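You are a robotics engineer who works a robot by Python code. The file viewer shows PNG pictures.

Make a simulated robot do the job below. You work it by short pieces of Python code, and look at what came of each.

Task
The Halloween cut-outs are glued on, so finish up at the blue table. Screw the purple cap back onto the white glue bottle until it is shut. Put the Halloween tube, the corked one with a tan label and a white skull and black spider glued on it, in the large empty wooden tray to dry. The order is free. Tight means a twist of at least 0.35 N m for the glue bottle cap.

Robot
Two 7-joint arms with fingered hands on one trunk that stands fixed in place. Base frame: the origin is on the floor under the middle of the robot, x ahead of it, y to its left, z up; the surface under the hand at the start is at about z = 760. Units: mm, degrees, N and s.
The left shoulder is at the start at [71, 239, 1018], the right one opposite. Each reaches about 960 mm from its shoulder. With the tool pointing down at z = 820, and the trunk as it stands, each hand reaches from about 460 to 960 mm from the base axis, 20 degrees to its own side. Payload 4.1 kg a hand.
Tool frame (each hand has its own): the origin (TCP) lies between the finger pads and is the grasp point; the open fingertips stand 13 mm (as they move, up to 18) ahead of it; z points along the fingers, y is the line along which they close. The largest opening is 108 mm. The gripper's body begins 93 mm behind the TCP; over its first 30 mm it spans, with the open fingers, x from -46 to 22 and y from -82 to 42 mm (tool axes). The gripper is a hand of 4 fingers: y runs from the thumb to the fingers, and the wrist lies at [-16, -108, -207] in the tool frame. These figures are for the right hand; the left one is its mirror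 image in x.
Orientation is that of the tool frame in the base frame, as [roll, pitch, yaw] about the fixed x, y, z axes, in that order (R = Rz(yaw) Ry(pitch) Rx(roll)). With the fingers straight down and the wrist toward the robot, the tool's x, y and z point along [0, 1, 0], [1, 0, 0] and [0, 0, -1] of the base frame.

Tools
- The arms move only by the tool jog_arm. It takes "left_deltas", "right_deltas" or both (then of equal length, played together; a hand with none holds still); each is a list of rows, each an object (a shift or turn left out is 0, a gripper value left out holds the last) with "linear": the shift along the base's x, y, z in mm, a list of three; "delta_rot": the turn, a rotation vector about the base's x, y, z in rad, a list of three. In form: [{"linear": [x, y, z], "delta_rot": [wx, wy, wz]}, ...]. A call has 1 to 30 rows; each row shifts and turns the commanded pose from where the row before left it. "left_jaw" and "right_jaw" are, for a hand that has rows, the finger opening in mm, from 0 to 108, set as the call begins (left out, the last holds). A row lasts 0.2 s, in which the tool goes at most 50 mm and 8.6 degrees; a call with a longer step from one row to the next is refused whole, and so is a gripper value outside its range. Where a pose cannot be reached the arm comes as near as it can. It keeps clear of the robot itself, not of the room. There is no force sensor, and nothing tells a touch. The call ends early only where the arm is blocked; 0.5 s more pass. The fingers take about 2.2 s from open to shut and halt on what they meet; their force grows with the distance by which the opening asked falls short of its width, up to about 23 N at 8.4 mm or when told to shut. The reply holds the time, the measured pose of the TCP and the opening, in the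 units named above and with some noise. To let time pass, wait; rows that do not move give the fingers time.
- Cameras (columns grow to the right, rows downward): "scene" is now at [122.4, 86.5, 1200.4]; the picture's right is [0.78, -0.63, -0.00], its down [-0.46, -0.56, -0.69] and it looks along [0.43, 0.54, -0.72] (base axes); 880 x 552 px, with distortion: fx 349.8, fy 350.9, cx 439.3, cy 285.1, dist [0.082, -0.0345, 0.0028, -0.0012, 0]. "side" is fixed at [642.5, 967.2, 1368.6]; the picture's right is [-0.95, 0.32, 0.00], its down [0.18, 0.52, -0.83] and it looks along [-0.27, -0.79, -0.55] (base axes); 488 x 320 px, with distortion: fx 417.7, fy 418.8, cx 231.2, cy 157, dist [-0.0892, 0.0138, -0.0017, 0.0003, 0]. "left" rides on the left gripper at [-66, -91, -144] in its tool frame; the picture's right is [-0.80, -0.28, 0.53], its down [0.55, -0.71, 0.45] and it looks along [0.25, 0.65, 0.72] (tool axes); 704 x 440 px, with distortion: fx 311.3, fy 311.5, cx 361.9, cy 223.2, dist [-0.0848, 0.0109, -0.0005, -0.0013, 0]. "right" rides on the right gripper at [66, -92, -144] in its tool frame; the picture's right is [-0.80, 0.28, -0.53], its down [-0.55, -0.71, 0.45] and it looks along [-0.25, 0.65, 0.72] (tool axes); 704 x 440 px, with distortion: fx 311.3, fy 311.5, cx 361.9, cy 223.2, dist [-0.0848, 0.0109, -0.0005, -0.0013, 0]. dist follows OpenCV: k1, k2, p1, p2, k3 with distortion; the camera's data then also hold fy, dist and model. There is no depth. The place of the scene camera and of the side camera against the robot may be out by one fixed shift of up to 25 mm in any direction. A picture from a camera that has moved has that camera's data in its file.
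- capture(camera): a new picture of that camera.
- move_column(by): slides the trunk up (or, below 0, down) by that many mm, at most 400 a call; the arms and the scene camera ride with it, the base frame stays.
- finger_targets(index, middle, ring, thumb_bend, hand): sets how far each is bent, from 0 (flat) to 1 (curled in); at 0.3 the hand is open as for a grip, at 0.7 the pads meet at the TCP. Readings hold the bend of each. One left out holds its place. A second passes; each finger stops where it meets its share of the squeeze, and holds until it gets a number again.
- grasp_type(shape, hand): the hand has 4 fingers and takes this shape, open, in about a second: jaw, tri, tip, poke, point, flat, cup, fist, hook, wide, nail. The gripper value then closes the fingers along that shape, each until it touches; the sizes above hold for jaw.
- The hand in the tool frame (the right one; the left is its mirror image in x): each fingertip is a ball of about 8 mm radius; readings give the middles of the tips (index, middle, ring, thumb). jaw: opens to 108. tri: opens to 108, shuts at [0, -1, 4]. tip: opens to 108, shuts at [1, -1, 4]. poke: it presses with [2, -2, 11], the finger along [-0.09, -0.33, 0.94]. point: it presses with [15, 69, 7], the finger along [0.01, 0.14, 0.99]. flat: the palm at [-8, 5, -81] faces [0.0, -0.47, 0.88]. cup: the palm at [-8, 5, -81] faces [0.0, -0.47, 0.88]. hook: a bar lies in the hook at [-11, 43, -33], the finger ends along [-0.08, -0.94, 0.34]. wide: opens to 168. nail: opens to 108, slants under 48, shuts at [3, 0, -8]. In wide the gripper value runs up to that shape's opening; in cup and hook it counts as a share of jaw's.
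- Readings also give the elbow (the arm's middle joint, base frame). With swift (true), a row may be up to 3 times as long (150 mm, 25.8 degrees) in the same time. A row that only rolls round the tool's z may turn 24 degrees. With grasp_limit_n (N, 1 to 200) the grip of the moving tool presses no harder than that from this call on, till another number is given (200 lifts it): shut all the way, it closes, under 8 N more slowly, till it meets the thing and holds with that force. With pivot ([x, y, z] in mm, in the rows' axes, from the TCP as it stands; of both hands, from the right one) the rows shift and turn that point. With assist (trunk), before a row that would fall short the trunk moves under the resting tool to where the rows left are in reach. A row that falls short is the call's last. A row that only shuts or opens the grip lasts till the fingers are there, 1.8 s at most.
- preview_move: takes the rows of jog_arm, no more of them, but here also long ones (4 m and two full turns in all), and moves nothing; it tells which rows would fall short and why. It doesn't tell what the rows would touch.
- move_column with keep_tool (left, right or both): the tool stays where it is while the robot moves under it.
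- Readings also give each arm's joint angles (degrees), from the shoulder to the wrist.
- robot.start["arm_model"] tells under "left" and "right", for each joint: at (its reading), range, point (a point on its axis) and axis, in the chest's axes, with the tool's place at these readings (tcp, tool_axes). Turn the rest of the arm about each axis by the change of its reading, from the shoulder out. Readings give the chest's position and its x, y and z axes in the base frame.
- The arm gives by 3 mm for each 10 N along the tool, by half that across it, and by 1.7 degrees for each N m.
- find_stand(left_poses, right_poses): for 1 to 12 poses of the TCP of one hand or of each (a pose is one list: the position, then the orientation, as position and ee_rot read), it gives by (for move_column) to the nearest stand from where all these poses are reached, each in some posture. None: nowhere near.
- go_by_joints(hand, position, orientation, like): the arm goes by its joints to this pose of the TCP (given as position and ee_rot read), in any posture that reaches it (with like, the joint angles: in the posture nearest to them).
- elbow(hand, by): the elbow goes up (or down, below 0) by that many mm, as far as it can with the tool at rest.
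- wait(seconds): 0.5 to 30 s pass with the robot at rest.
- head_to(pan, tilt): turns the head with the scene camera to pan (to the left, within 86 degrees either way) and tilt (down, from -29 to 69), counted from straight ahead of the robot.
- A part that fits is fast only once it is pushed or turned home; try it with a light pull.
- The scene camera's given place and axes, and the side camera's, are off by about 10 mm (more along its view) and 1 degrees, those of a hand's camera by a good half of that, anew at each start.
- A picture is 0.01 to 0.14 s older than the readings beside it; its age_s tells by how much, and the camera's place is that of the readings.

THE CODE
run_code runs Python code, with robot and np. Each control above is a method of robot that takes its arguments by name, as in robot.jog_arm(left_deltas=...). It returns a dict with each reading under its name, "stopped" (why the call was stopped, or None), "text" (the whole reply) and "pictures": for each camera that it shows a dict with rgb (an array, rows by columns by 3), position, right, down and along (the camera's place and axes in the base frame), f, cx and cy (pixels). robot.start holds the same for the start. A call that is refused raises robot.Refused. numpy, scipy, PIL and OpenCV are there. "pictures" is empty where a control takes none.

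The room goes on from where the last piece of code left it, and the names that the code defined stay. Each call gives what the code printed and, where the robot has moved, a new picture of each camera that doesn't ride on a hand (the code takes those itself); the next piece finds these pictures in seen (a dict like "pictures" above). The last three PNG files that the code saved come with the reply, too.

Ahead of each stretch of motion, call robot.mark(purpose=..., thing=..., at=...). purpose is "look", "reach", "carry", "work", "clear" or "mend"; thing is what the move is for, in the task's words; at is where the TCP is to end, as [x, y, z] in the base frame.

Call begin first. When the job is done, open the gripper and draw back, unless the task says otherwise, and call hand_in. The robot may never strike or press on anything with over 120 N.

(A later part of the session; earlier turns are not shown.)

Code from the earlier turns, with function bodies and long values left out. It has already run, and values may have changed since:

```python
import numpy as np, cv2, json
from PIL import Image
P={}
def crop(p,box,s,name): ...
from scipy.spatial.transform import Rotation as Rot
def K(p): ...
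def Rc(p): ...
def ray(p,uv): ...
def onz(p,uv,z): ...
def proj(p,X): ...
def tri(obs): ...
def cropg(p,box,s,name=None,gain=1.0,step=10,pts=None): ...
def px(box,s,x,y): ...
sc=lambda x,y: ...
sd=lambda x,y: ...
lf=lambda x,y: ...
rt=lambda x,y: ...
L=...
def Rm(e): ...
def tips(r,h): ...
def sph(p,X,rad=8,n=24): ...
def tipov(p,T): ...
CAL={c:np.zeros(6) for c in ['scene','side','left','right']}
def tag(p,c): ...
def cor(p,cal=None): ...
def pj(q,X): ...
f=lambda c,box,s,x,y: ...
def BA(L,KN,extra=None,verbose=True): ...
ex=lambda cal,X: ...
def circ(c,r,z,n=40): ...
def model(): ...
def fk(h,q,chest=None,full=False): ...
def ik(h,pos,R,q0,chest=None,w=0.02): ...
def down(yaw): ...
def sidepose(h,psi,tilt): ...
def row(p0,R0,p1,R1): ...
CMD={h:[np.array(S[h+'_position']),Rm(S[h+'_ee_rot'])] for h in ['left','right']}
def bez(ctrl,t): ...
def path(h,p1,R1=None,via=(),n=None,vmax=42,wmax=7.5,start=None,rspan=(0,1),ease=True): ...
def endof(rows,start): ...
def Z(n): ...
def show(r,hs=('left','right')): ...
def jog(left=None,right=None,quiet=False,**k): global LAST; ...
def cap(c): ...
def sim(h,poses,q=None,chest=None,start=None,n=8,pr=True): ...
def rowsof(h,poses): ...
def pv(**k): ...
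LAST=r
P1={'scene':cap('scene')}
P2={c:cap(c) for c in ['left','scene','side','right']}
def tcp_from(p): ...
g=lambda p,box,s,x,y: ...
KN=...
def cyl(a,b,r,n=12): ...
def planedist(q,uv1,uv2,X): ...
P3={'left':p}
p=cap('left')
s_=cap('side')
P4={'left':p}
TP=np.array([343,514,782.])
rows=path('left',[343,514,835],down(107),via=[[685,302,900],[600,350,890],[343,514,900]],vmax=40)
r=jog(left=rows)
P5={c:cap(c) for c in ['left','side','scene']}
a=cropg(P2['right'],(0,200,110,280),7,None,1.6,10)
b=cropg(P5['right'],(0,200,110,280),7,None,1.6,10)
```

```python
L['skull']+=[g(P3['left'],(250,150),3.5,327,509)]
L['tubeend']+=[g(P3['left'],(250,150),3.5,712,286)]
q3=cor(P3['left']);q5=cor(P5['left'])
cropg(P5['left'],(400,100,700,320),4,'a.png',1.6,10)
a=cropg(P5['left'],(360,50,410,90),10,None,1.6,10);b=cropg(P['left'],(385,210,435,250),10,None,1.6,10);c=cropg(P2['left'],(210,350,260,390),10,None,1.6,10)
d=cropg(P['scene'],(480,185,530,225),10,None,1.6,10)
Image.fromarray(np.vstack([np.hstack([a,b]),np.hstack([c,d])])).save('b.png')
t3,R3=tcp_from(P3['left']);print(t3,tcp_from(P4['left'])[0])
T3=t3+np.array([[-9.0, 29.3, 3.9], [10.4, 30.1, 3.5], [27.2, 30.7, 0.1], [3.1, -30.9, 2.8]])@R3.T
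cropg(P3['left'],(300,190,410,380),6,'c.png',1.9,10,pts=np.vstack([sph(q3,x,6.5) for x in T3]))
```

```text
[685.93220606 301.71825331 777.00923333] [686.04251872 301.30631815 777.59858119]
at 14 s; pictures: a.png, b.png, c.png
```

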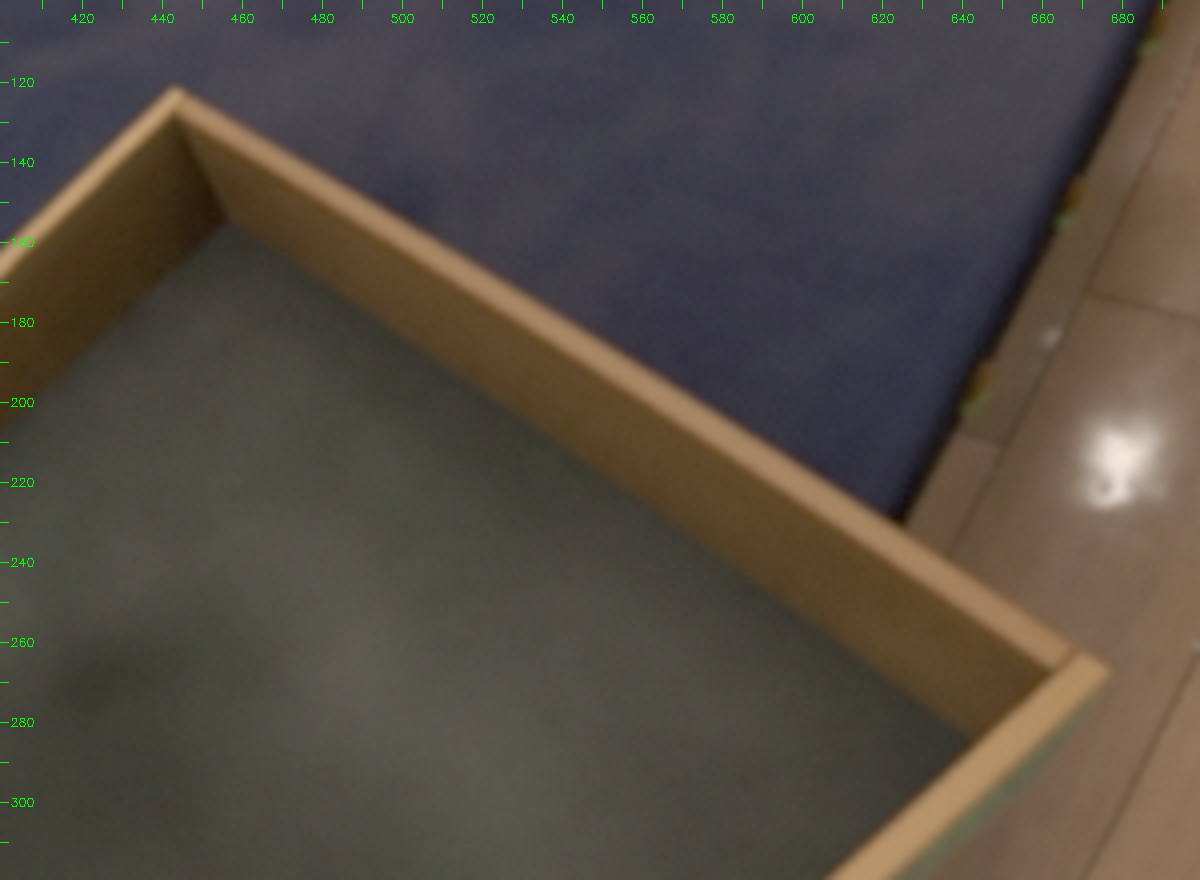

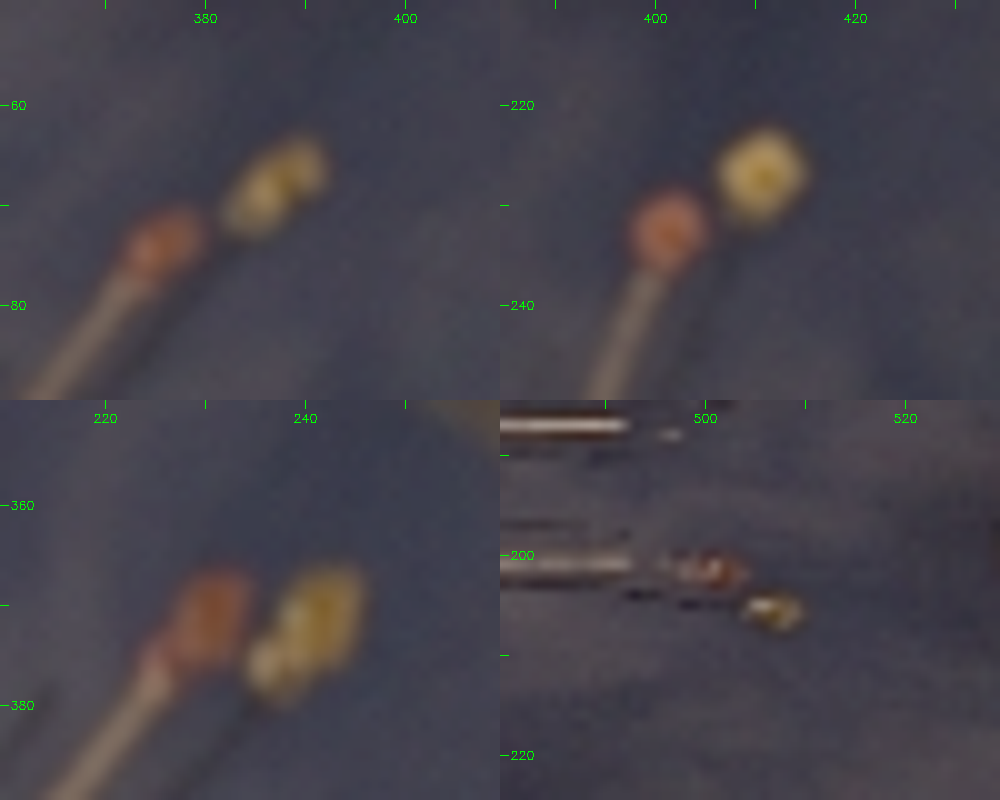

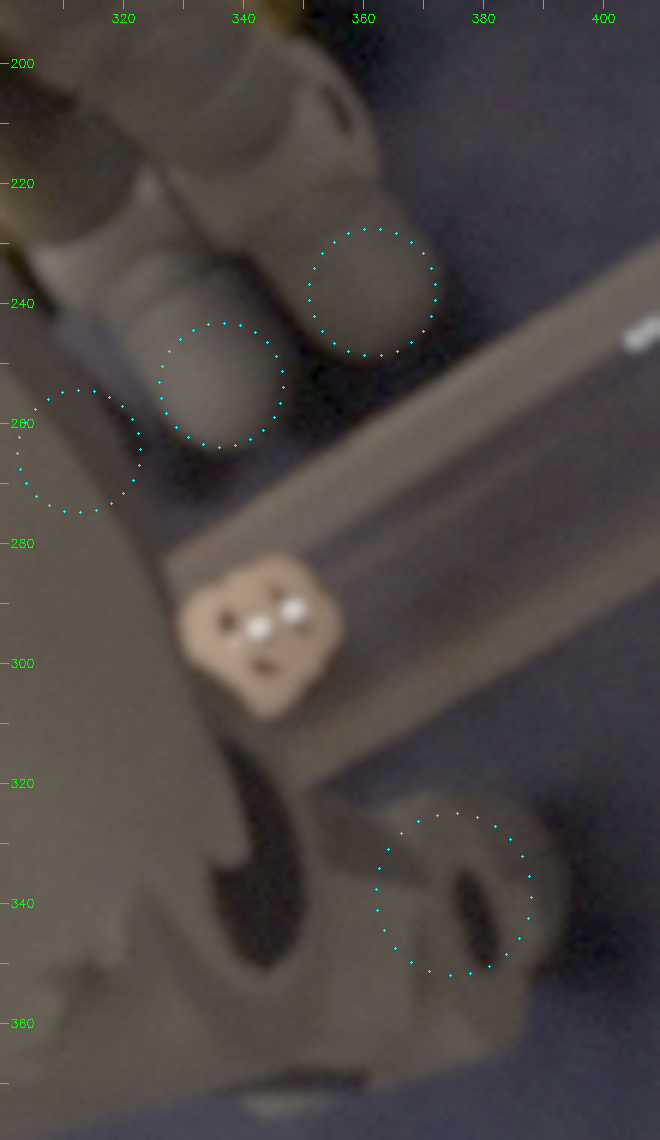

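```python
L['bead']=[g(P5['left'],(360,50),10,166,243),g(P['left'],(385,210),10,168,231),g(P2['left'],(210,350),10,210,218),g(P['scene'],(480,185),10,212,170)]
L['trayFR']+=[g(P5['left'],(400,100),4,177,88)]
L['trayNR']+=[g(P5['left'],(400,100),4,1108,671)]
cal,X=BA(L,KN,ex); CAL.update(cal)
q5=cor(P5['left'])
ci=onz(q5,px((400,100),4,177,120),X['trayFR'][2]);print('inner top',ci)
o,d=ray(q5,px((400,100),4,229,220));s=((ci-o)[:2]@d[:2])/(d[:2]@d[:2]);print('floor',o+s*d)
q=cor(P['scene']);ci=onz(q,px((280,190),5,346,84),X['trayFR'][2]);o,d=ray(q,px((280,190),5,357,152));s=((ci-o)[:2]@d[:2])/(d[:2]@d[:2]);print('floor',o+s*d)
q=cor(P['side']);ci=onz(q,px((220,200),5,338,74),X['trayFR'][2]);o,d=ray(q,px((220,200),5,336,137));s=((ci-o)[:2]@d[:2])/(d[:2]@d[:2]);print('floor',o+s*d)
for pp,bx,s,es in [(P3['left'],(250,150),3.5,[((275,465),(680,205)),((360,595),(760,352))]),(P2['left'],(340,190),5.5,[((210,685),(790,338)),((400,802),(900,515))]),(P4['left'],(250,150),3.5,[((290,475),(680,210)),((480,540),(765,358))])]:
  for e in es:
    print([planedist(cor(pp),px(bx,s,*e[0]),px(bx,s,*e[1]),X[k]).round(1) for k in ['tubeend','cork']])
```

```text
scene [11.09 -1.7  -2.63  0.53  0.49  1.48]
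side [ -0.2  -11.64   4.22   0.2    0.38   0.76]
left [-2.59 -0.5  10.01  0.34 -0.42  0.17]
right [-1.95  2.35 -0.19 -0.1   0.31  0.34]
captip [687.5 148.3 797.6] +- [0.8 0.7 1.2] [[0.1, -0.4], [-0.1, 0.2], [0.4, -0.6], [0.2, -0.1], [-0.2, 0.6], [0.4, 0.0]]
captop [687.4 148.5 772.5] +- [0.9 0.8 1.3] [[-0.3, 0.1], [-0.1, 0.1], [0.2, -0.2], [0.4, -0.1], [-0.1, -0.2]]
mouth [566.7 213.3 864.5] +- [0.9 0.9 1.2] [[0.2, -0.3], [-0.2, 0.1], [0.3, 0.5], [0.2, -0.2]]
skull [678.2 307.9 784.1] +- [0.7 0.8 1. ] [[0.1, 0.0], [-0.1, 0.1], [-0.0, -0.3], [0.1, 0.2], [-0.1, -0.0], [-0.3, -0.3], [0.0, 0.1]]
tubeend [705.6 247.1 773.6] +- [0.9 0.7 1.2] [[-1.7, 0.3], [0.2, 0.3], [-1.0, -0.4], [-1.0, -0.1], [0.2, 0.7], [0.0, 0.1], [0.4, -1.9]]
cork [658.4 375.2 773.5] +- [1.1 0.9 1.4] [[0.4, 0.1], [-0.0, -0.3], [-0.2, 0.4]]
trayNR [323.  370.4 799.6] +- [0.7 0.8 1. ] [[-0.1, 1.1], [-0.1, -0.2], [1.9, 0.7], [-0.6, -0.7]]
trayFR [469.  452.7 799.8] +- [0.9 0.8 1. ] [[0.0, -0.1], [0.2, -0.4], [-0.9, -1.4], [0.3, 0.7]]
trayNL [207.  577.2 799.8] +- [1.4 1.6 1. ] [[0.1, 0.0], [0.1, -0.0]]
trayFRb [469.8 452.8 762.3] +- [1.  1.  1.4] [[-0.5, 0.3], [-0.1, -0.3]]
bead [653.1 523.5 760. ] +- [0.9 0.9 1.1] [[-0.0, -0.1], [-0.6, 0.1], [0.0, 0.2], [0.7, 0.5]]
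[[-0.3, 0.5], [0.2, -0.6], [0.5, -0.3], [0.3, -1.1], [-0.1, -0.1], [0.7, 0.3], [0.6, -0.2], [1.1, 0.2], [1.7, 0.6], [0.0, -2.0], [-0.6, 1.0], [-1.8, -0.7], [-0.4, -0.1], [0.1, -0.1], [-0.3, 1.0], [-0.4, 0.0], [0.5, 2.4], [-1.0, 0.7], [-0.6, 0.2]]
inner top [461.62958406 454.3564298  799.78586517]
floor [461.64824726 454.22149681 767.80212866]
floor [350.778813   653.94628775 767.50703094]
floor [323.17423557 376.76589371 764.73663331]
[np.float64(11.9), np.float64(12.7)]
[np.float64(-12.4), np.float64(-13.2)]
[np.float64(12.1), np.float64(12.3)]
[np.float64(-12.8), np.float64(-13.5)]
[np.float64(11.5), np.float64(8.6)]
[np.float64(-13.3), np.float64(-17.0)]
at 14 s; pictures: none, as the robot has not moved
```

```python
TG=np.array([684.8,302.5,772.3]);TY=109.0
rows=path('left',TG,down(TY),via=[[345,512,890],[560,380,890],[690,300,900],[685,302,880]],vmax=44)
pts=np.round([endof(rows[:i+1],CMD['left'])[0] for i in range(len(rows))]);print(pts.tolist())
pv(left_deltas=rows)
```

```text
[[348.0, 511.0, 847.0], [363.0, 502.0, 858.0], [383.0, 489.0, 866.0], [409.0, 473.0, 873.0], [439.0, 455.0, 878.0], [471.0, 434.0, 882.0], [506.0, 413.0, 885.0], [542.0, 391.0, 886.0], [578.0, 369.0, 886.0], [613.0, 347.0, 884.0], [645.0, 327.0, 876.0], [671.0, 311.0, 859.0], [682.0, 304.0, 832.0], [685.0, 303.0, 806.0], [685.0, 302.0, 786.0], [685.0, 302.0, 772.0]]
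every row is in reach
at 14 s; pictures: scene, side
```

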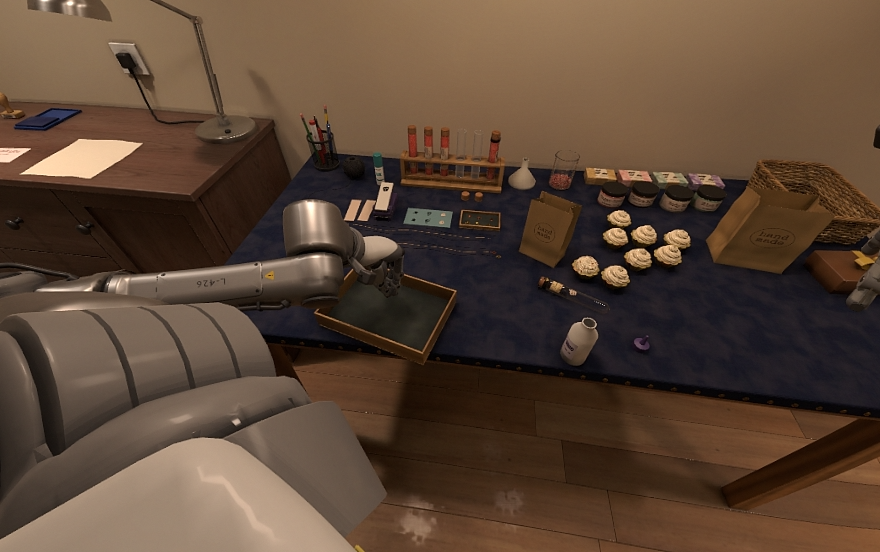

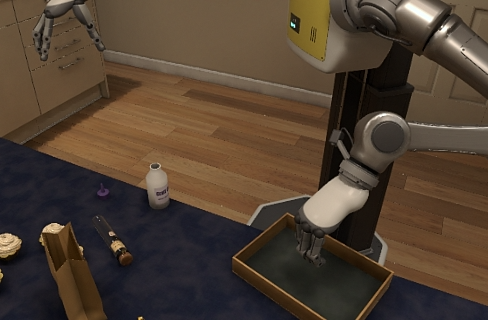

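```python
rows=rows[:-2]; e=endof(rows,CMD['left']); d=TG-e[0]; rv=Rot.from_matrix(down(TY)@e[1].T).as_rotvec()
rows+=[{'linear':(d*k).tolist(),'delta_rot':(rv*k).tolist()} for k in (0.5,0.3,0.14,0.06)]
robot.mark(purpose='mend',thing='Halloween tube',at=TG.tolist())
r=jog(left=rows,left_jaw=44)
p=cap('left');s_=cap('side');P6={'left':p,'side':s_};print(tcp_from(p)[0])
cropg(p,(250,150,560,420),3.5,'a.png',1.8,10)
cropg(s_,(60,180,170,290),7,'b.png',1.8,10)
```

```text
clock 17.9 stopped None chest [4.1, 1.8, 1167.8]
left [684.0, 301.6, 772.9] [179.7, 0.0, 109.1] w 43.4 err [-0.8 -0.9  0.6] [ 0.1  -0.28  0.1 ] 
   tips [[-9.7, 30.3, 5.2], [9.9, 29.3, 4.3], [26.8, 29.4, 0.1], [3.4, -30.1, 2.5]] bend [0.53, 0.54, 0.54, 0.54] 
   q [31.6, 42.5, -41.2, 100.5, 18.5, -79.2, 67.3] elbow [288.2, 460.5, 935.9]
[684.70215995 302.79426713 772.85836733]
at 18 s; pictures: scene, side, a.png, b.png
```

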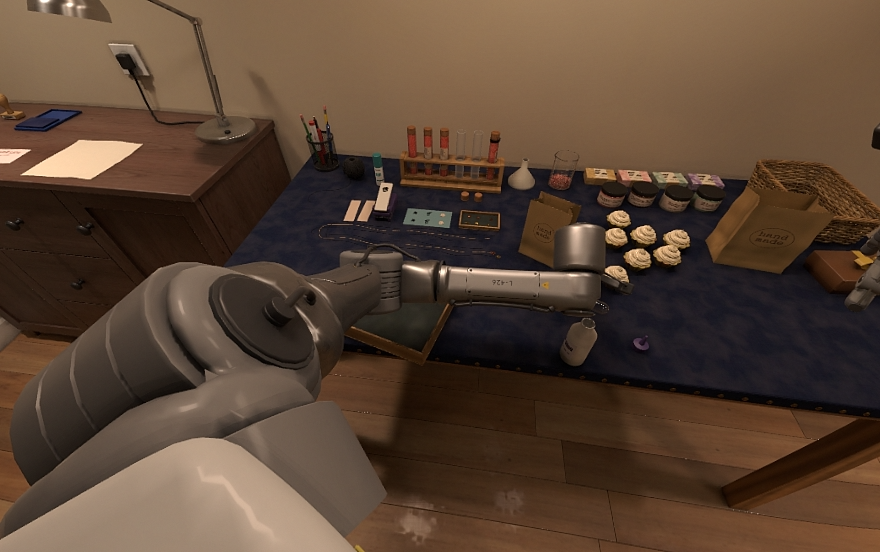

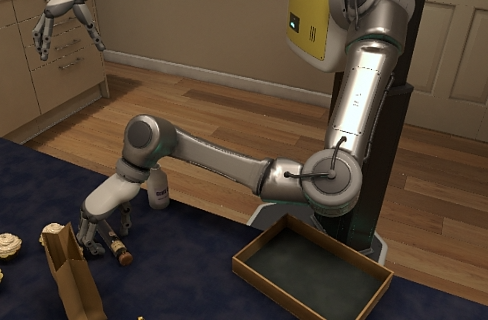

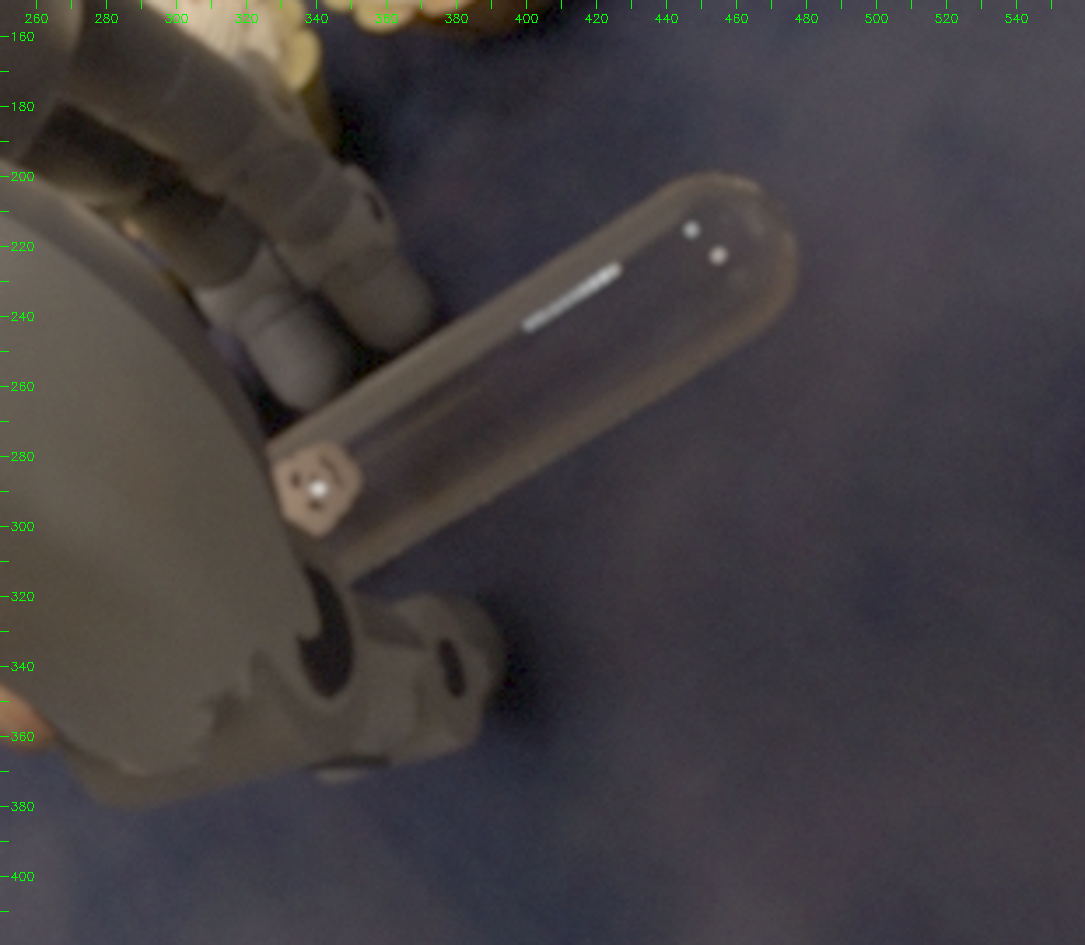

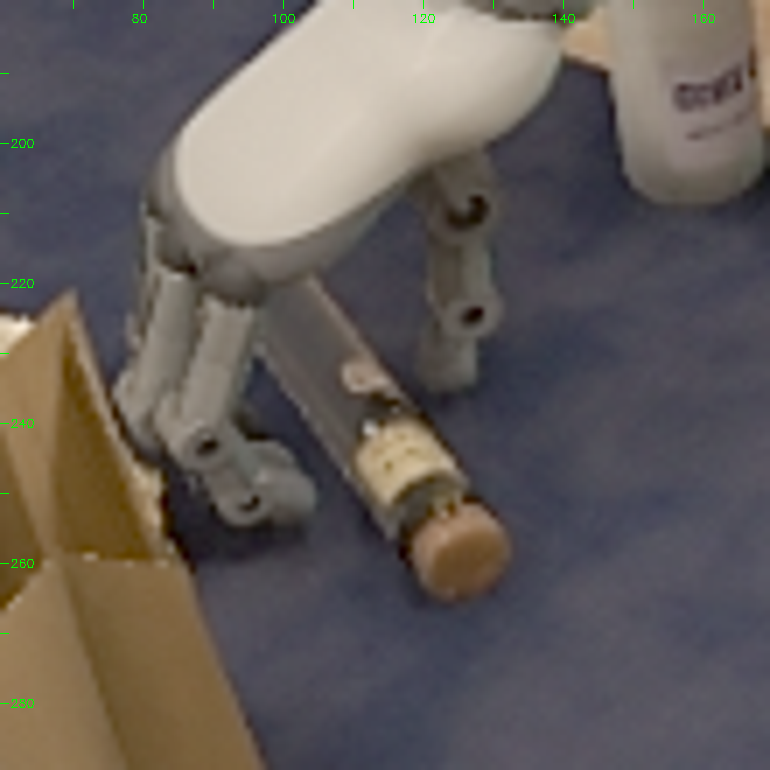

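```python
r=jog(left=[{'linear':[0.4,0,-2.0]}]+Z(1),left_jaw=0,grasp_limit_n=14)
p=cap('left');s_=cap('side');P7={'left':p,'side':s_};print(tcp_from(p)[0])
cropg(p,(220,150,530,420),3.5,'a.png',1.8,10)
cropg(s_,(60,180,170,290),7,'b.png',1.8,10)
```

```text
clock 18.8 stopped None chest [3.8, 1.6, 1167.8]
left [685.2, 301.6, 773.7] [179.4, 0.3, 109.1] w 26.8 err [ 0.  -0.9  3.4] [-0.09 -0.67  0.1 ] 
   tips [[-8.5, 22.0, 5.3], [9.8, 19.4, 3.8], [27.1, 20.4, -0.1], [2.3, -24.6, 3.3]] bend [0.59, 0.62, 0.61, 0.58] 
   q [31.6, 42.5, -41.1, 100.3, 18.2, -78.8, 67.3] elbow [288.2, 460.5, 935.9]
[685.7153344  303.2825079  772.85707498]
at 19 s; pictures: scene, side, a.png, b.png
```

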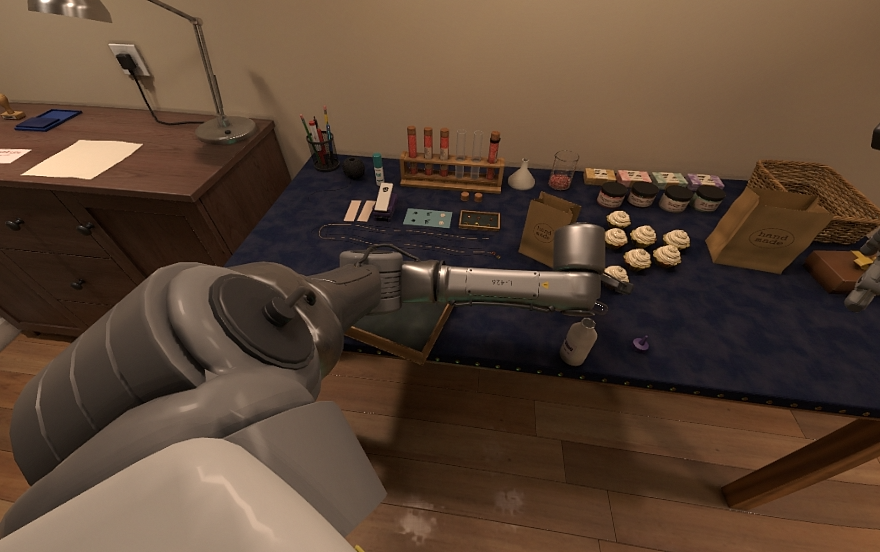

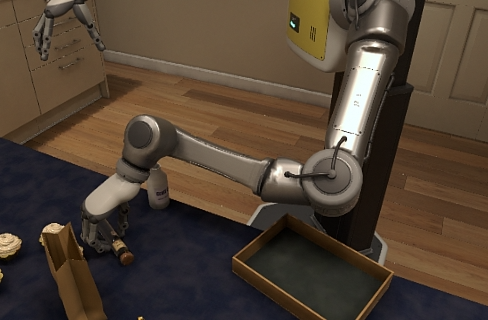

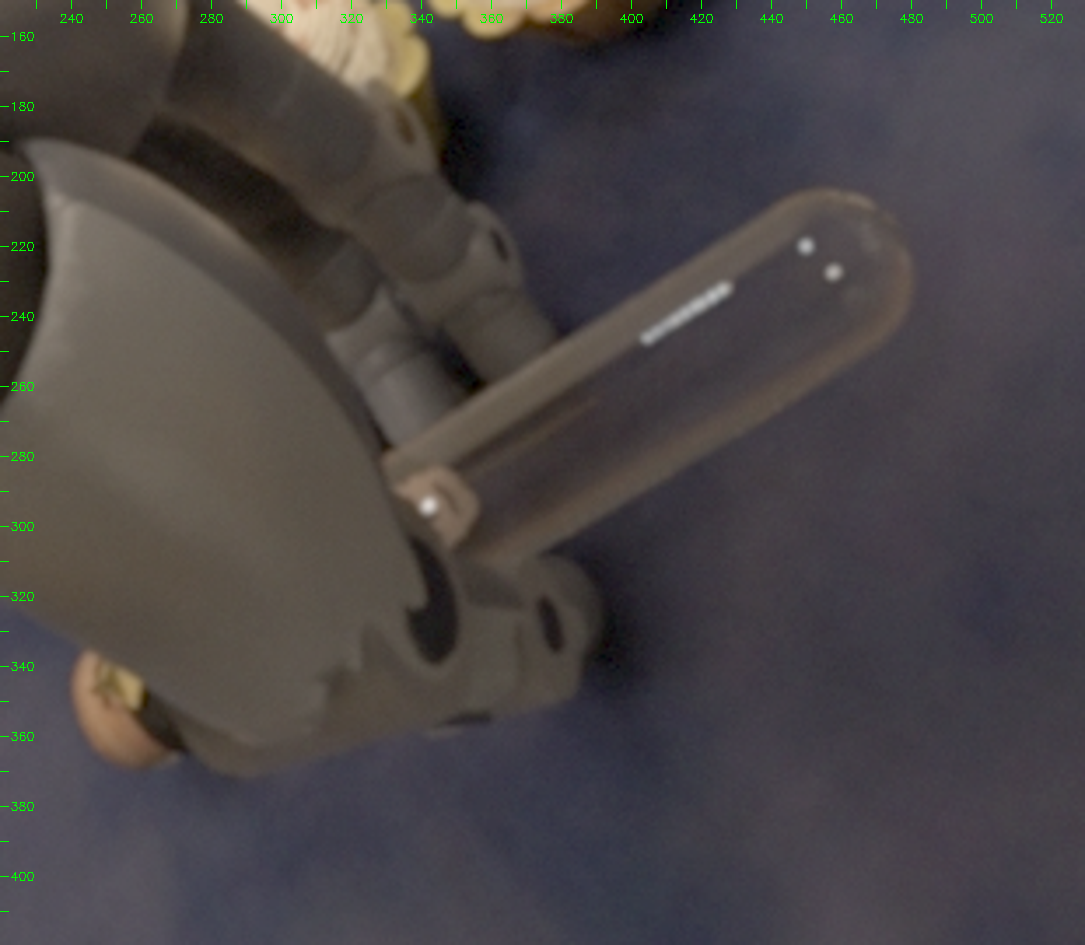

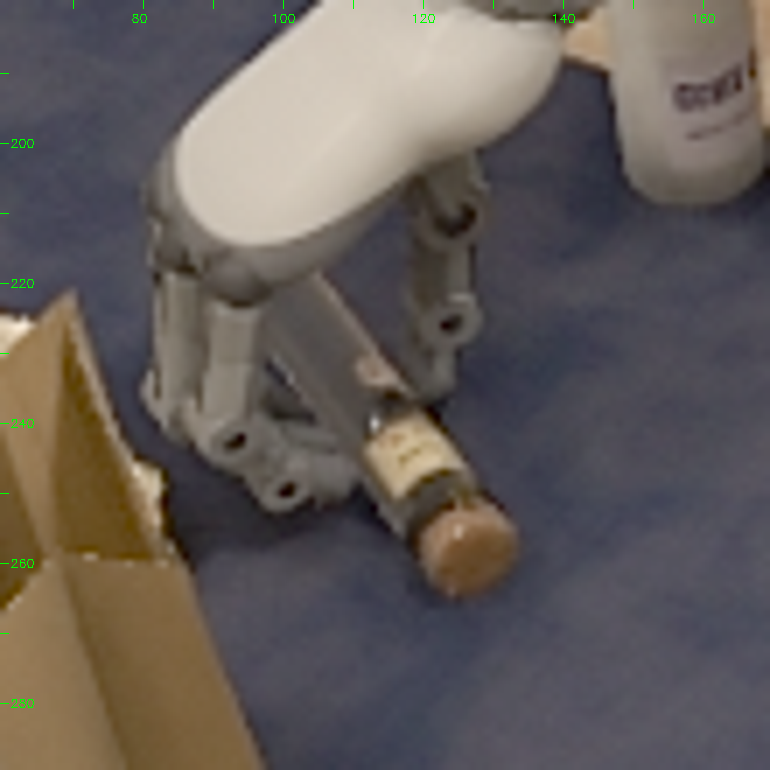

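```python
robot.mark(purpose='carry',thing='Halloween tube',at=TP.tolist())
r=jog(left=[{'linear':[0,0,2.5]}]+Z(3)+[{'linear':[0,0,v]} for v in (3,5,7,8)])
p=cap('left');s_=cap('side');P8={'left':p,'side':s_};print(tcp_from(p)[0])
cropg(p,(220,150,530,420),3.5,'a.png',1.8,10)
cropg(s_,(60,170,170,280),7,'b.png',1.8,10)
```

```text
clock 21.1 stopped None chest [4.5, 1.9, 1167.7]
left [684.7, 301.1, 796.2] [179.8, 0.1, 109.1] w 16.6 err [-0.5 -1.4  0.4] [-0.03 -0.22  0.1 ] 
   tips [[-9.7, 14.1, 4.0], [9.9, 14.1, 5.1], [27.3, 13.8, 1.1], [1.8, -21.4, 2.5]] bend [0.66, 0.65, 0.65, 0.6] 
   q [32.8, 43.2, -39.9, 102.7, 20.1, -82.0, 66.7] elbow [292.3, 464.0, 943.9]
[684.9779959  301.98411599 795.05563628]
at 21 s; pictures: scene, side, a.png, b.png
```

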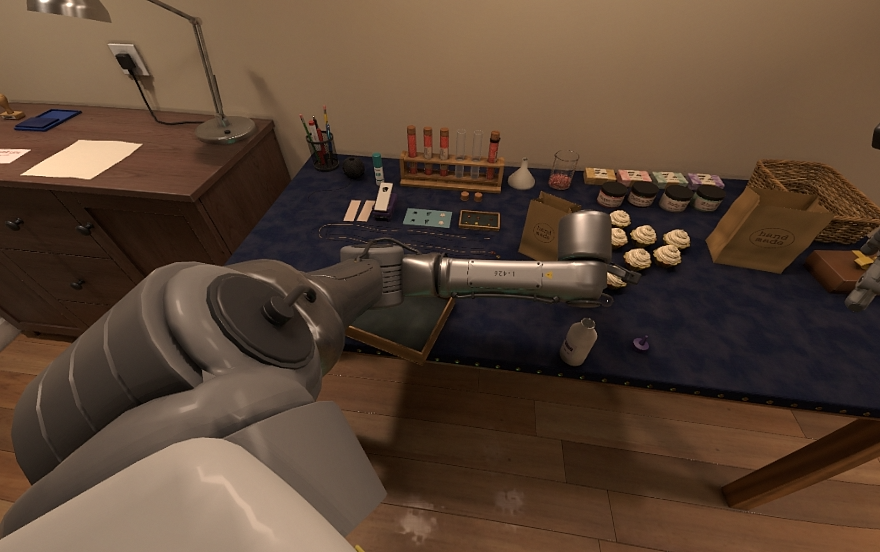

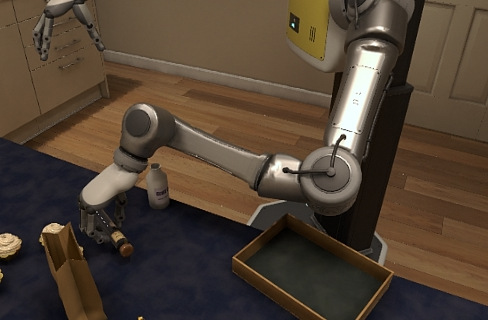

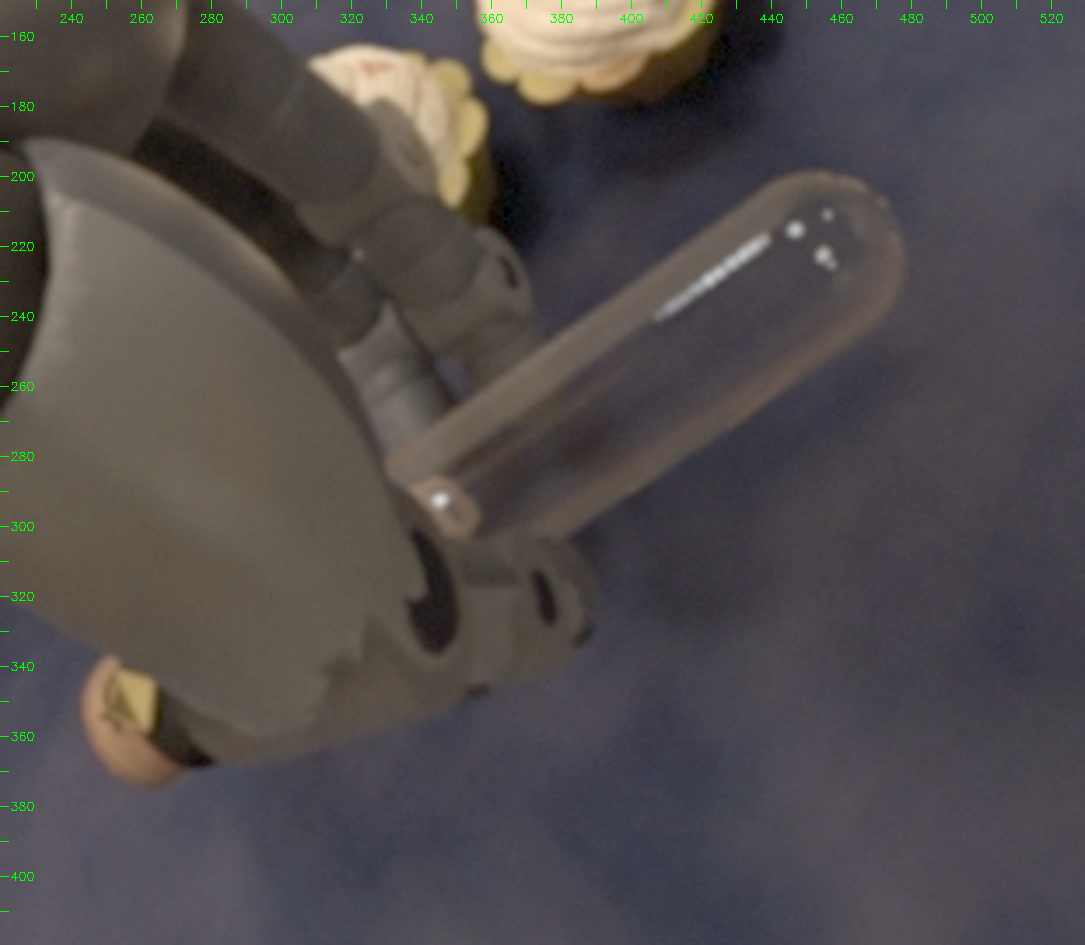

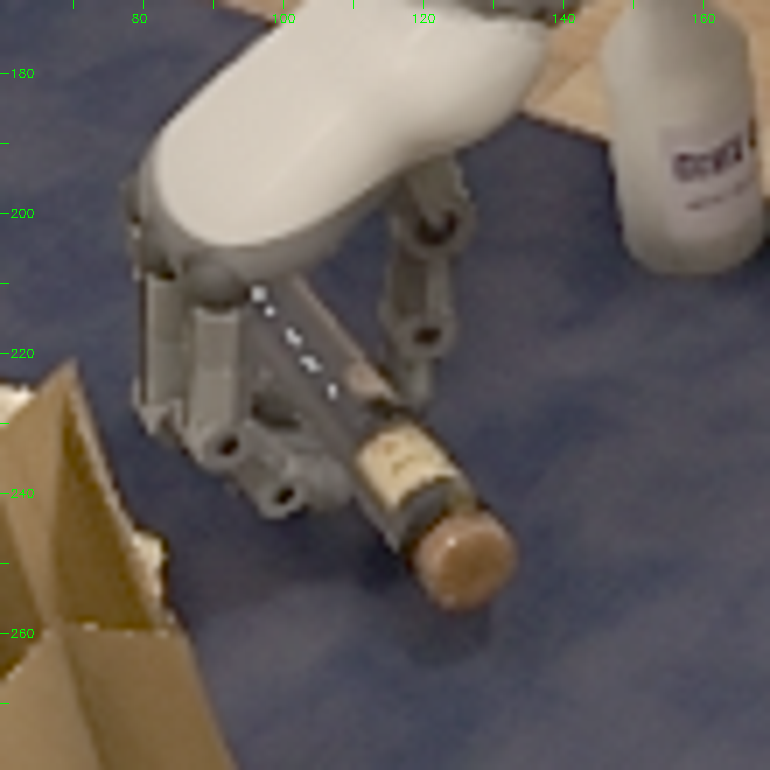

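```python
TP=np.array([343,514,781.5])
rows=path('left',[343,514,800],down(108),via=[[685,302,880],[600,350,870],[400,480,880],[341,515,900]],vmax=34)
rows+=[{'linear':[0,0,v]} for v in (-8,-6,-3,-1.5)]
print(np.round([endof(rows[:i+1],CMD['left'])[0] for i in range(len(rows))]).tolist())
t=pv(left_deltas=rows)['text']
if t.startswith('every row'):
    robot.mark(purpose='carry',thing='Halloween tube',at=TP.tolist())
    r=jog(left=rows)
    p=cap('left');s_=cap('side');P9={'left':p,'side':s_};print(tcp_from(p)[0])
    cropg(p,(200,60,704,440),2.4,'a.png',1.8,20)
    cropg(s_,(220,190,410,320),5.5,'b.png',1.8,10)
```

```text
[[685.0, 303.0, 806.0], [681.0, 305.0, 820.0], [673.0, 309.0, 834.0], [658.0, 318.0, 847.0], [638.0, 330.0, 856.0], [616.0, 344.0, 862.0], [591.0, 359.0, 867.0], [565.0, 375.0, 870.0], [537.0, 392.0, 873.0], [510.0, 410.0, 875.0], [482.0, 427.0, 876.0], [454.0, 444.0, 876.0], [428.0, 461.0, 875.0], [403.0, 476.0, 872.0], [381.0, 491.0, 866.0], [362.0, 502.0, 856.0], [350.0, 510.0, 841.0], [344.0, 513.0, 824.0], [343.0, 514.0, 810.0], [343.0, 514.0, 800.0], [343.0, 514.0, 792.0], [343.0, 514.0, 786.0], [343.0, 514.0, 783.0], [343.0, 514.0, 782.0]]
every row is in reach
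clock 26.4 stopped None chest [3.3, 2.2, 1167.0]
left [341.1, 515.2, 780.0] [179.8, 0.0, 108.5] w 16.4 err [-1.9  1.2 -1.5] [ 0.06 -0.19  0.5 ] 
   tips [[-9.0, 14.7, 4.9], [9.9, 14.1, 5.1], [27.7, 13.8, -0.2], [1.8, -21.4, 2.5]] bend [0.65, 0.65, 0.66, 0.6] 
   q [-39.7, 57.9, 5.8, 135.5, 21.2, -57.3, 52.1] elbow [-102.2, 551.4, 1013.7]
[342.07364394 515.61232622 780.97412542]
at 26 s; pictures: scene, side, a.png, b.png
```

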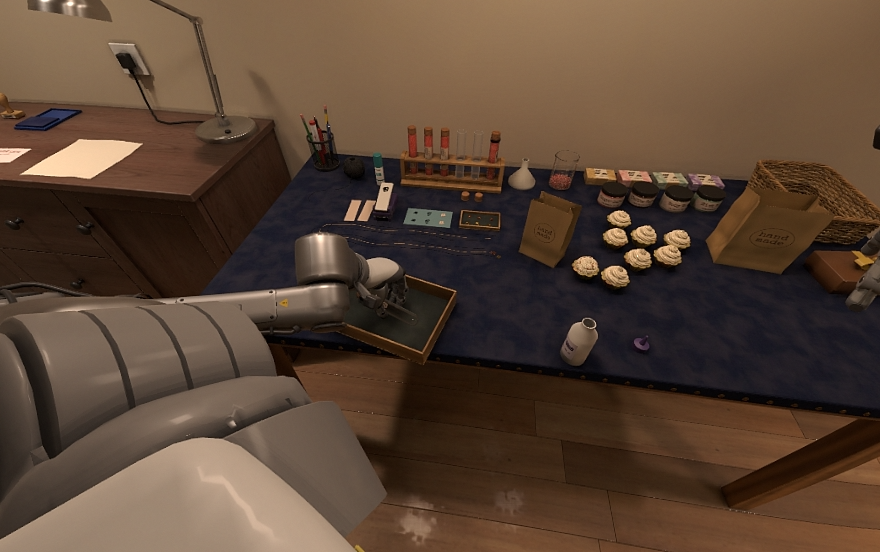

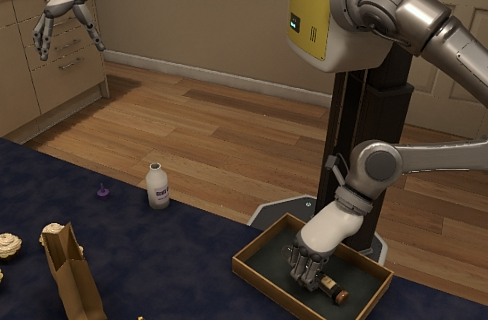

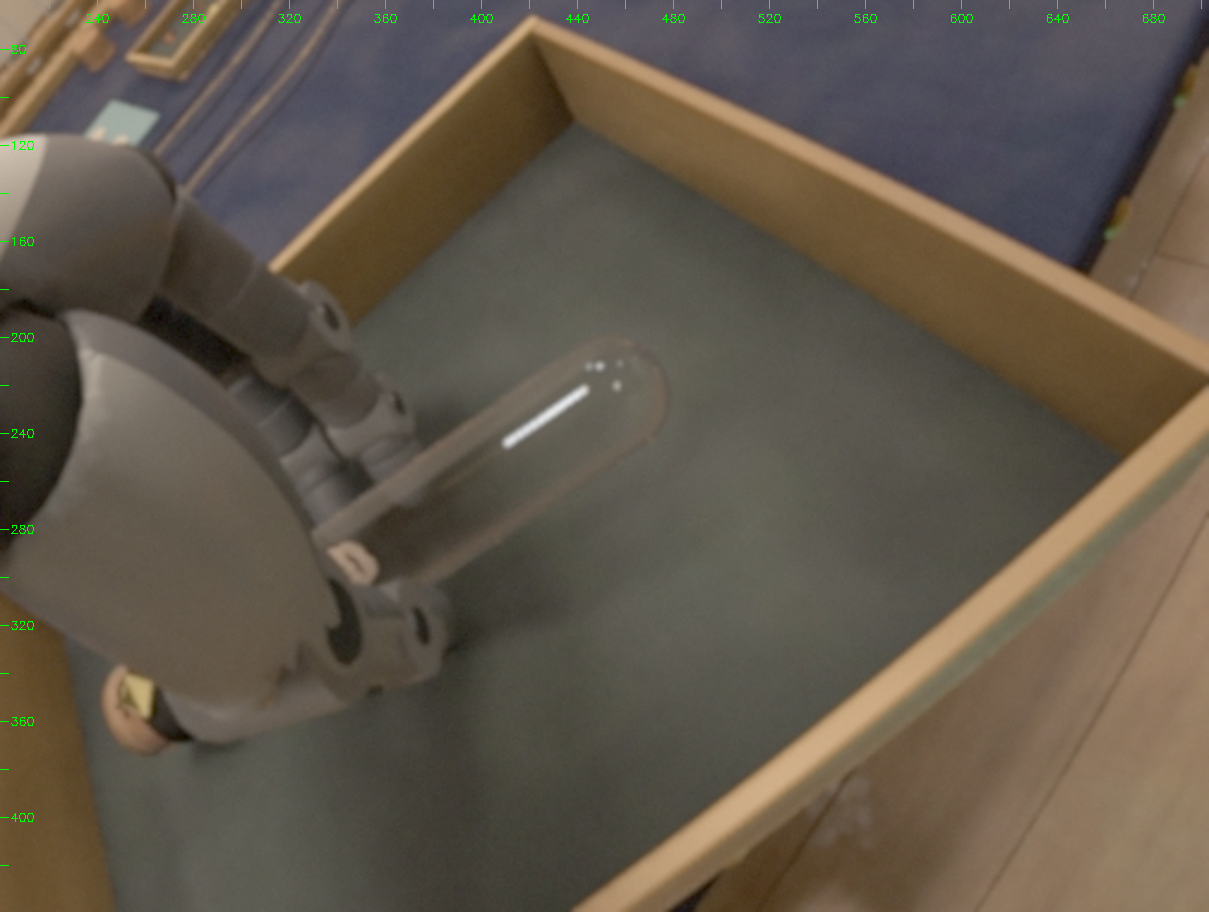

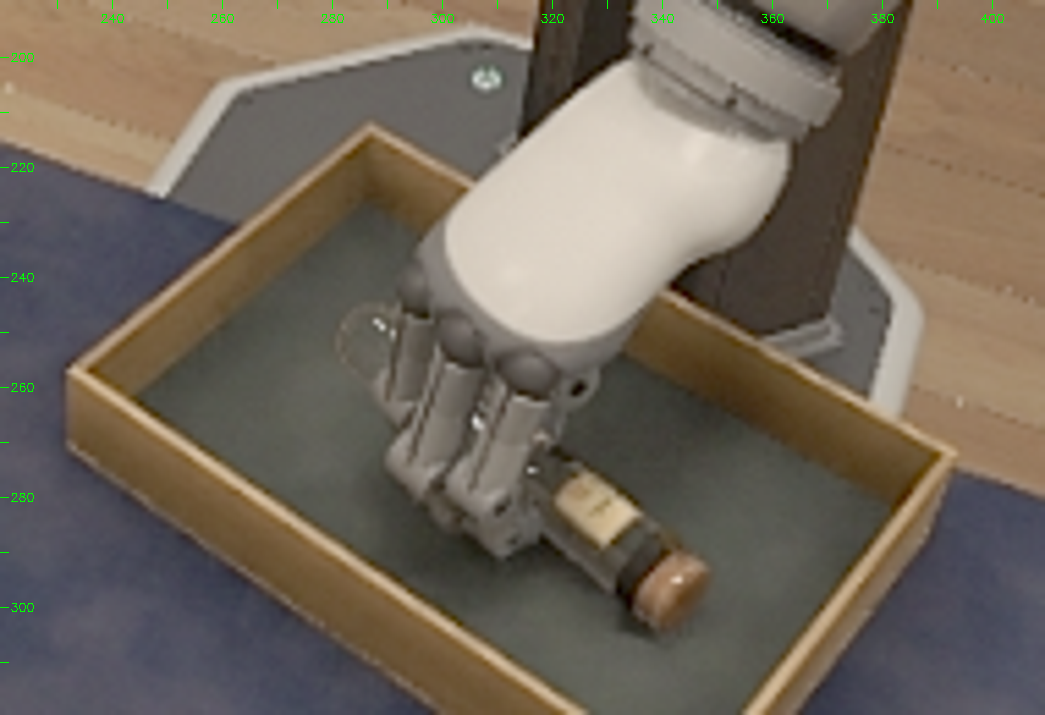

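```python
ch=np.array(LAST['chest position'])
G=np.array([566.3,213.6,812])
rng=np.random.default_rng(0)
qc=np.array(LAST['right_joint angles'])
for psi in [60,75,90]:
    Rs=sidepose('right',psi,6);print('psi',psi)
    for q0 in [[30,20,-45,90,-120,20,-130],[50,10,-70,90,-90,30,-170],[10,0,-25,85,-130,15,-140],[60,10,-80,90,0,-30,90],[40,10,-60,90,30,-30,60]]:
        q,e=ik('right',G,Rs,np.array(q0,float),ch);q2,e2=ik('right',G-90*Rs[:,2],Rs,q,ch)
        print(q.round(),round(e,1),fk('right',q,ch,True)[2][3].round(),'| pre',q2.round(),round(e2,1),fk('right',q2,ch,True)[2][3].round())
    pv(right_deltas=rowsof('right',[(G-90*Rs[:,2],Rs),(G,Rs)]))
```

```text
psi 60
[  -2.  -20.  -21.   83. -161.    3. -132.] 7.1 [ 87. -98. 811.] | pre [ -12.  -13.  -23.   99. -157.   10. -133.] 0.0 [  25. -140.  799.]
[  -1.  -20.  -26.   76. -123.   -6. -169.] 4.1 [ 91. -95. 812.] | pre [ -15.  -18.  -23.   94. -126.    7. -169.] 0.0 [  13. -108.  810.]
[  -2.  -20.  -21.   83. -161.    3. -132.] 7.1 [ 87. -98. 811.] | pre [ -12.  -13.  -23.   99. -157.   10. -133.] 0.0 [  25. -140.  799.]
[  4. -13. -39.  76. -89. -19. 169.] 2.7 [ 119. -130.  802.] | pre [ -4.  -3. -43.  92. -76. -20. 157.] 0.0 [  67. -195.  786.]
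[  4. -13. -39.  76. -89. -19. 169.] 2.7 [ 119. -130.  802.] | pre [ -4.  -3. -43.  92. -76. -20. 157.] 0.0 [  67. -196.  786.]
right hand would fall short: row 1, 2 (row 1: joint 5 at its end (1 is at the shoulder); short by 134.0 mm and 36.0 degrees; another posture of the arm reaches the last pose; with assist the robot looks for a place from which the rows are in reach)
psi 75
[   9.   -7.  -29.   80. -139.    8. -137.] 0.0 [ 155. -176.  798.] | pre [   3.    3.  -28.   94. -134.   13. -136.] 0.0 [ 121. -245.  786.]
[   6.  -12.  -26.   77. -115.    8. -167.] 0.0 [ 133. -144.  800.] | pre [  -2.   -6.  -21.   91. -117.   18. -163.] 0.0 [  86. -186.  787.]
[   9.   -7.  -29.   80. -135.    8. -142.] 0.0 [ 152. -172.  798.] | pre [   3.    2.  -27.   93. -130.   13. -141.] 0.0 [ 116. -237.  786.]
[  3. -15. -38.  85. -14. -12.  90.] 0.0 [ 112. -119.  805.] | pre [ -0.  -2. -40. 100.  -9. -16.  94.] 0.0 [  93. -208.  785.]
[  0. -20. -33.  89.   5. -16.  65.] 0.0 [ 97. -92. 813.] | pre [ -4.  -8. -35. 104.  10. -21.  68.] 0.0 [  71. -168.  790.]
every row is in reach
psi 90
[  32.   14.  -55.   75. -120.   -3. -119.] 0.0 [ 299. -283.  857.] | pre [  33.   28.  -59.   84. -118.   -6. -113.] 0.0 [ 303. -372.  887.]
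[  37.   16.  -66.   74.  -97.  -12. -134.] 0.0 [ 323. -291.  876.] | pre [  38.   30.  -69.   83. -100.  -14. -124.] 0.0 [ 327. -377.  909.]
[  20.    3.  -41.   74.  -90.    9. -169.] 6.9 [ 223. -230.  813.] | pre [  14.   10.  -33.   83.  -90.   18. -169.] 4.7 [ 192. -281.  804.]
[ 18.   2. -50.  86.   3. -10.  98.] 0.0 [ 209. -222.  808.] | pre [ 17.  16. -50.  96.   7.  -9. 102.] 0.0 [ 208. -312.  815.]
[ 14.  -3. -42.  90.  26. -17.  68.] 0.0 [ 183. -194.  802.] | pre [ 13.  10. -42. 101.  33. -18.  70.] 0.0 [ 181. -282.  801.]
every row is in reach
at 26 s; pictures: scene, side
```

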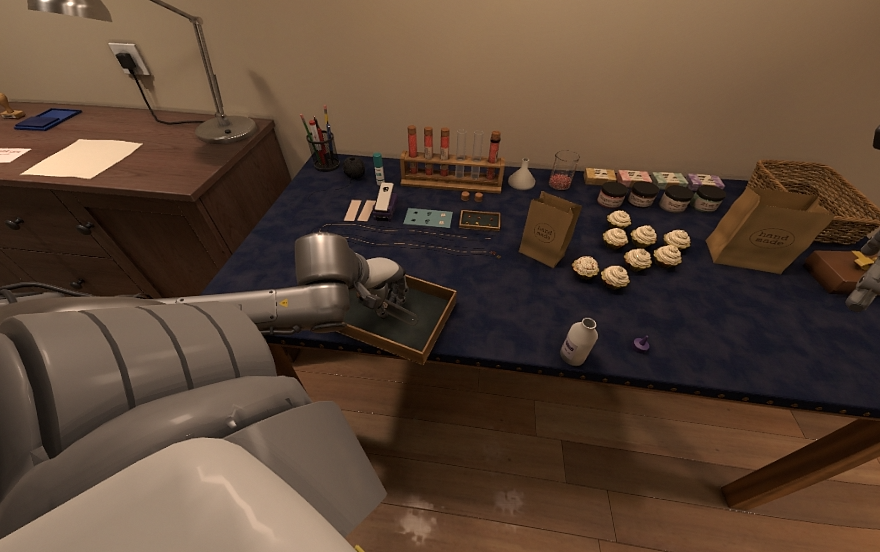

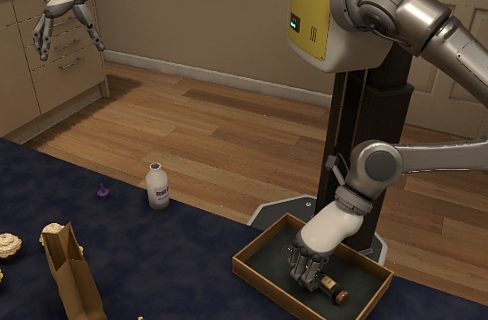

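```python
robot.mark(purpose='clear',thing='Halloween tube',at=[343,514,780])
r=jog(left=[{'linear':[0,0,-1.0]}],quiet=False)
r=jog(left=Z(1),left_jaw=50)
p=cap('left');s_=cap('side')
cropg(p,(200,60,704,440),2.4,'a.png',1.8,20)
cropg(s_,(220,190,410,320),5.5,'b.png',1.8,10)
CP=np.array([687.2,148.6,772.])
lrows=path('left',CP+[0,0,60],down(130),via=[[343,514,930],[420,450,950],[640,230,980],[690,148,930]],vmax=45,rspan=(0.25,1))
RW=sidepose('right',88,6);RP=np.array([550,25,832.])
rrows=path('right',RP,RW,via=[[620,-10,930]],n=len(lrows)-3)+Z(3)
print(len(lrows),np.round([endof(lrows[:i+1],CMD['left'])[0] for i in range(len(lrows))]).tolist())
print(robot.preview_move(left_deltas=lrows,right_deltas=rrows)['text'])
```

```text
clock 27.1 stopped None chest [3.3, 2.2, 1167.0]
left [341.3, 515.2, 779.8] [179.8, 0.0, 108.5] w 16.0 err [-1.7  1.2 -0.7] [ 0.06 -0.19  0.5 ] 
   tips [[-9.0, 14.7, 4.9], [9.9, 14.1, 5.1], [27.7, 13.8, -0.2], [1.8, -21.4, 2.5]] bend [0.65, 0.65, 0.66, 0.6] 
   q [-39.7, 57.9, 5.8, 135.5, 21.2, -57.4, 52.1] elbow [-102.2, 551.4, 1013.7]
clock 28.6 stopped None chest [3.2, 2.2, 1167.0]
left [341.5, 515.3, 779.7] [179.8, 0.0, 108.5] w 49.4 err [-1.5  1.3 -0.8] [ 0.06 -0.19  0.5 ] 
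   tips [[-8.1, 31.7, 5.9], [10.4, 32.1, 4.8], [27.5, 32.6, 0.3], [3.2, -33.0, 2.6]] bend [0.51, 0.52, 0.52, 0.51] 
   q [-39.6, 57.9, 5.8, 135.5, 21.2, -57.3, 52.1] elbow [-103.8, 548.8, 1016.6]
20 [[343.0, 514.0, 794.0], [345.0, 512.0, 813.0], [349.0, 509.0, 836.0], [359.0, 500.0, 862.0], [375.0, 485.0, 886.0], [397.0, 465.0, 906.0], [423.0, 439.0, 920.0], [452.0, 411.0, 931.0], [482.0, 381.0, 939.0], [512.0, 350.0, 943.0], [543.0, 318.0, 945.0], [572.0, 286.0, 944.0], [600.0, 255.0, 939.0], [626.0, 227.0, 932.0], [648.0, 200.0, 921.0], [666.0, 178.0, 905.0], [679.0, 162.0, 885.0], [685.0, 153.0, 864.0], [687.0, 149.0, 846.0], [687.0, 149.0, 832.0]]
left hand would fall short: row 12, 13, 14, 15, 16, 17, 18, 19, 20 (row 12: joint 1, 2 at its end (1 is at the shoulder); short by 5.0 mm and 0.0 degrees; another posture of the arm reaches the last pose; with assist the robot looks for a place from which the rows are in reach)
left fingertips at the last pose, as now bent (base frame): [[716.0, 163.0, 826.0], [705.0, 177.0, 826.0], [694.0, 191.0, 831.0], [659.0, 129.0, 828.0]]
right fingertips at the last pose, as now bent (base frame): [[609.0, 27.0, 841.0], [610.0, 25.0, 823.0], [610.0, 19.0, 805.0], [487.0, 27.0, 826.0]]
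at 29 s; pictures: scene, side, a.png, b.png
```

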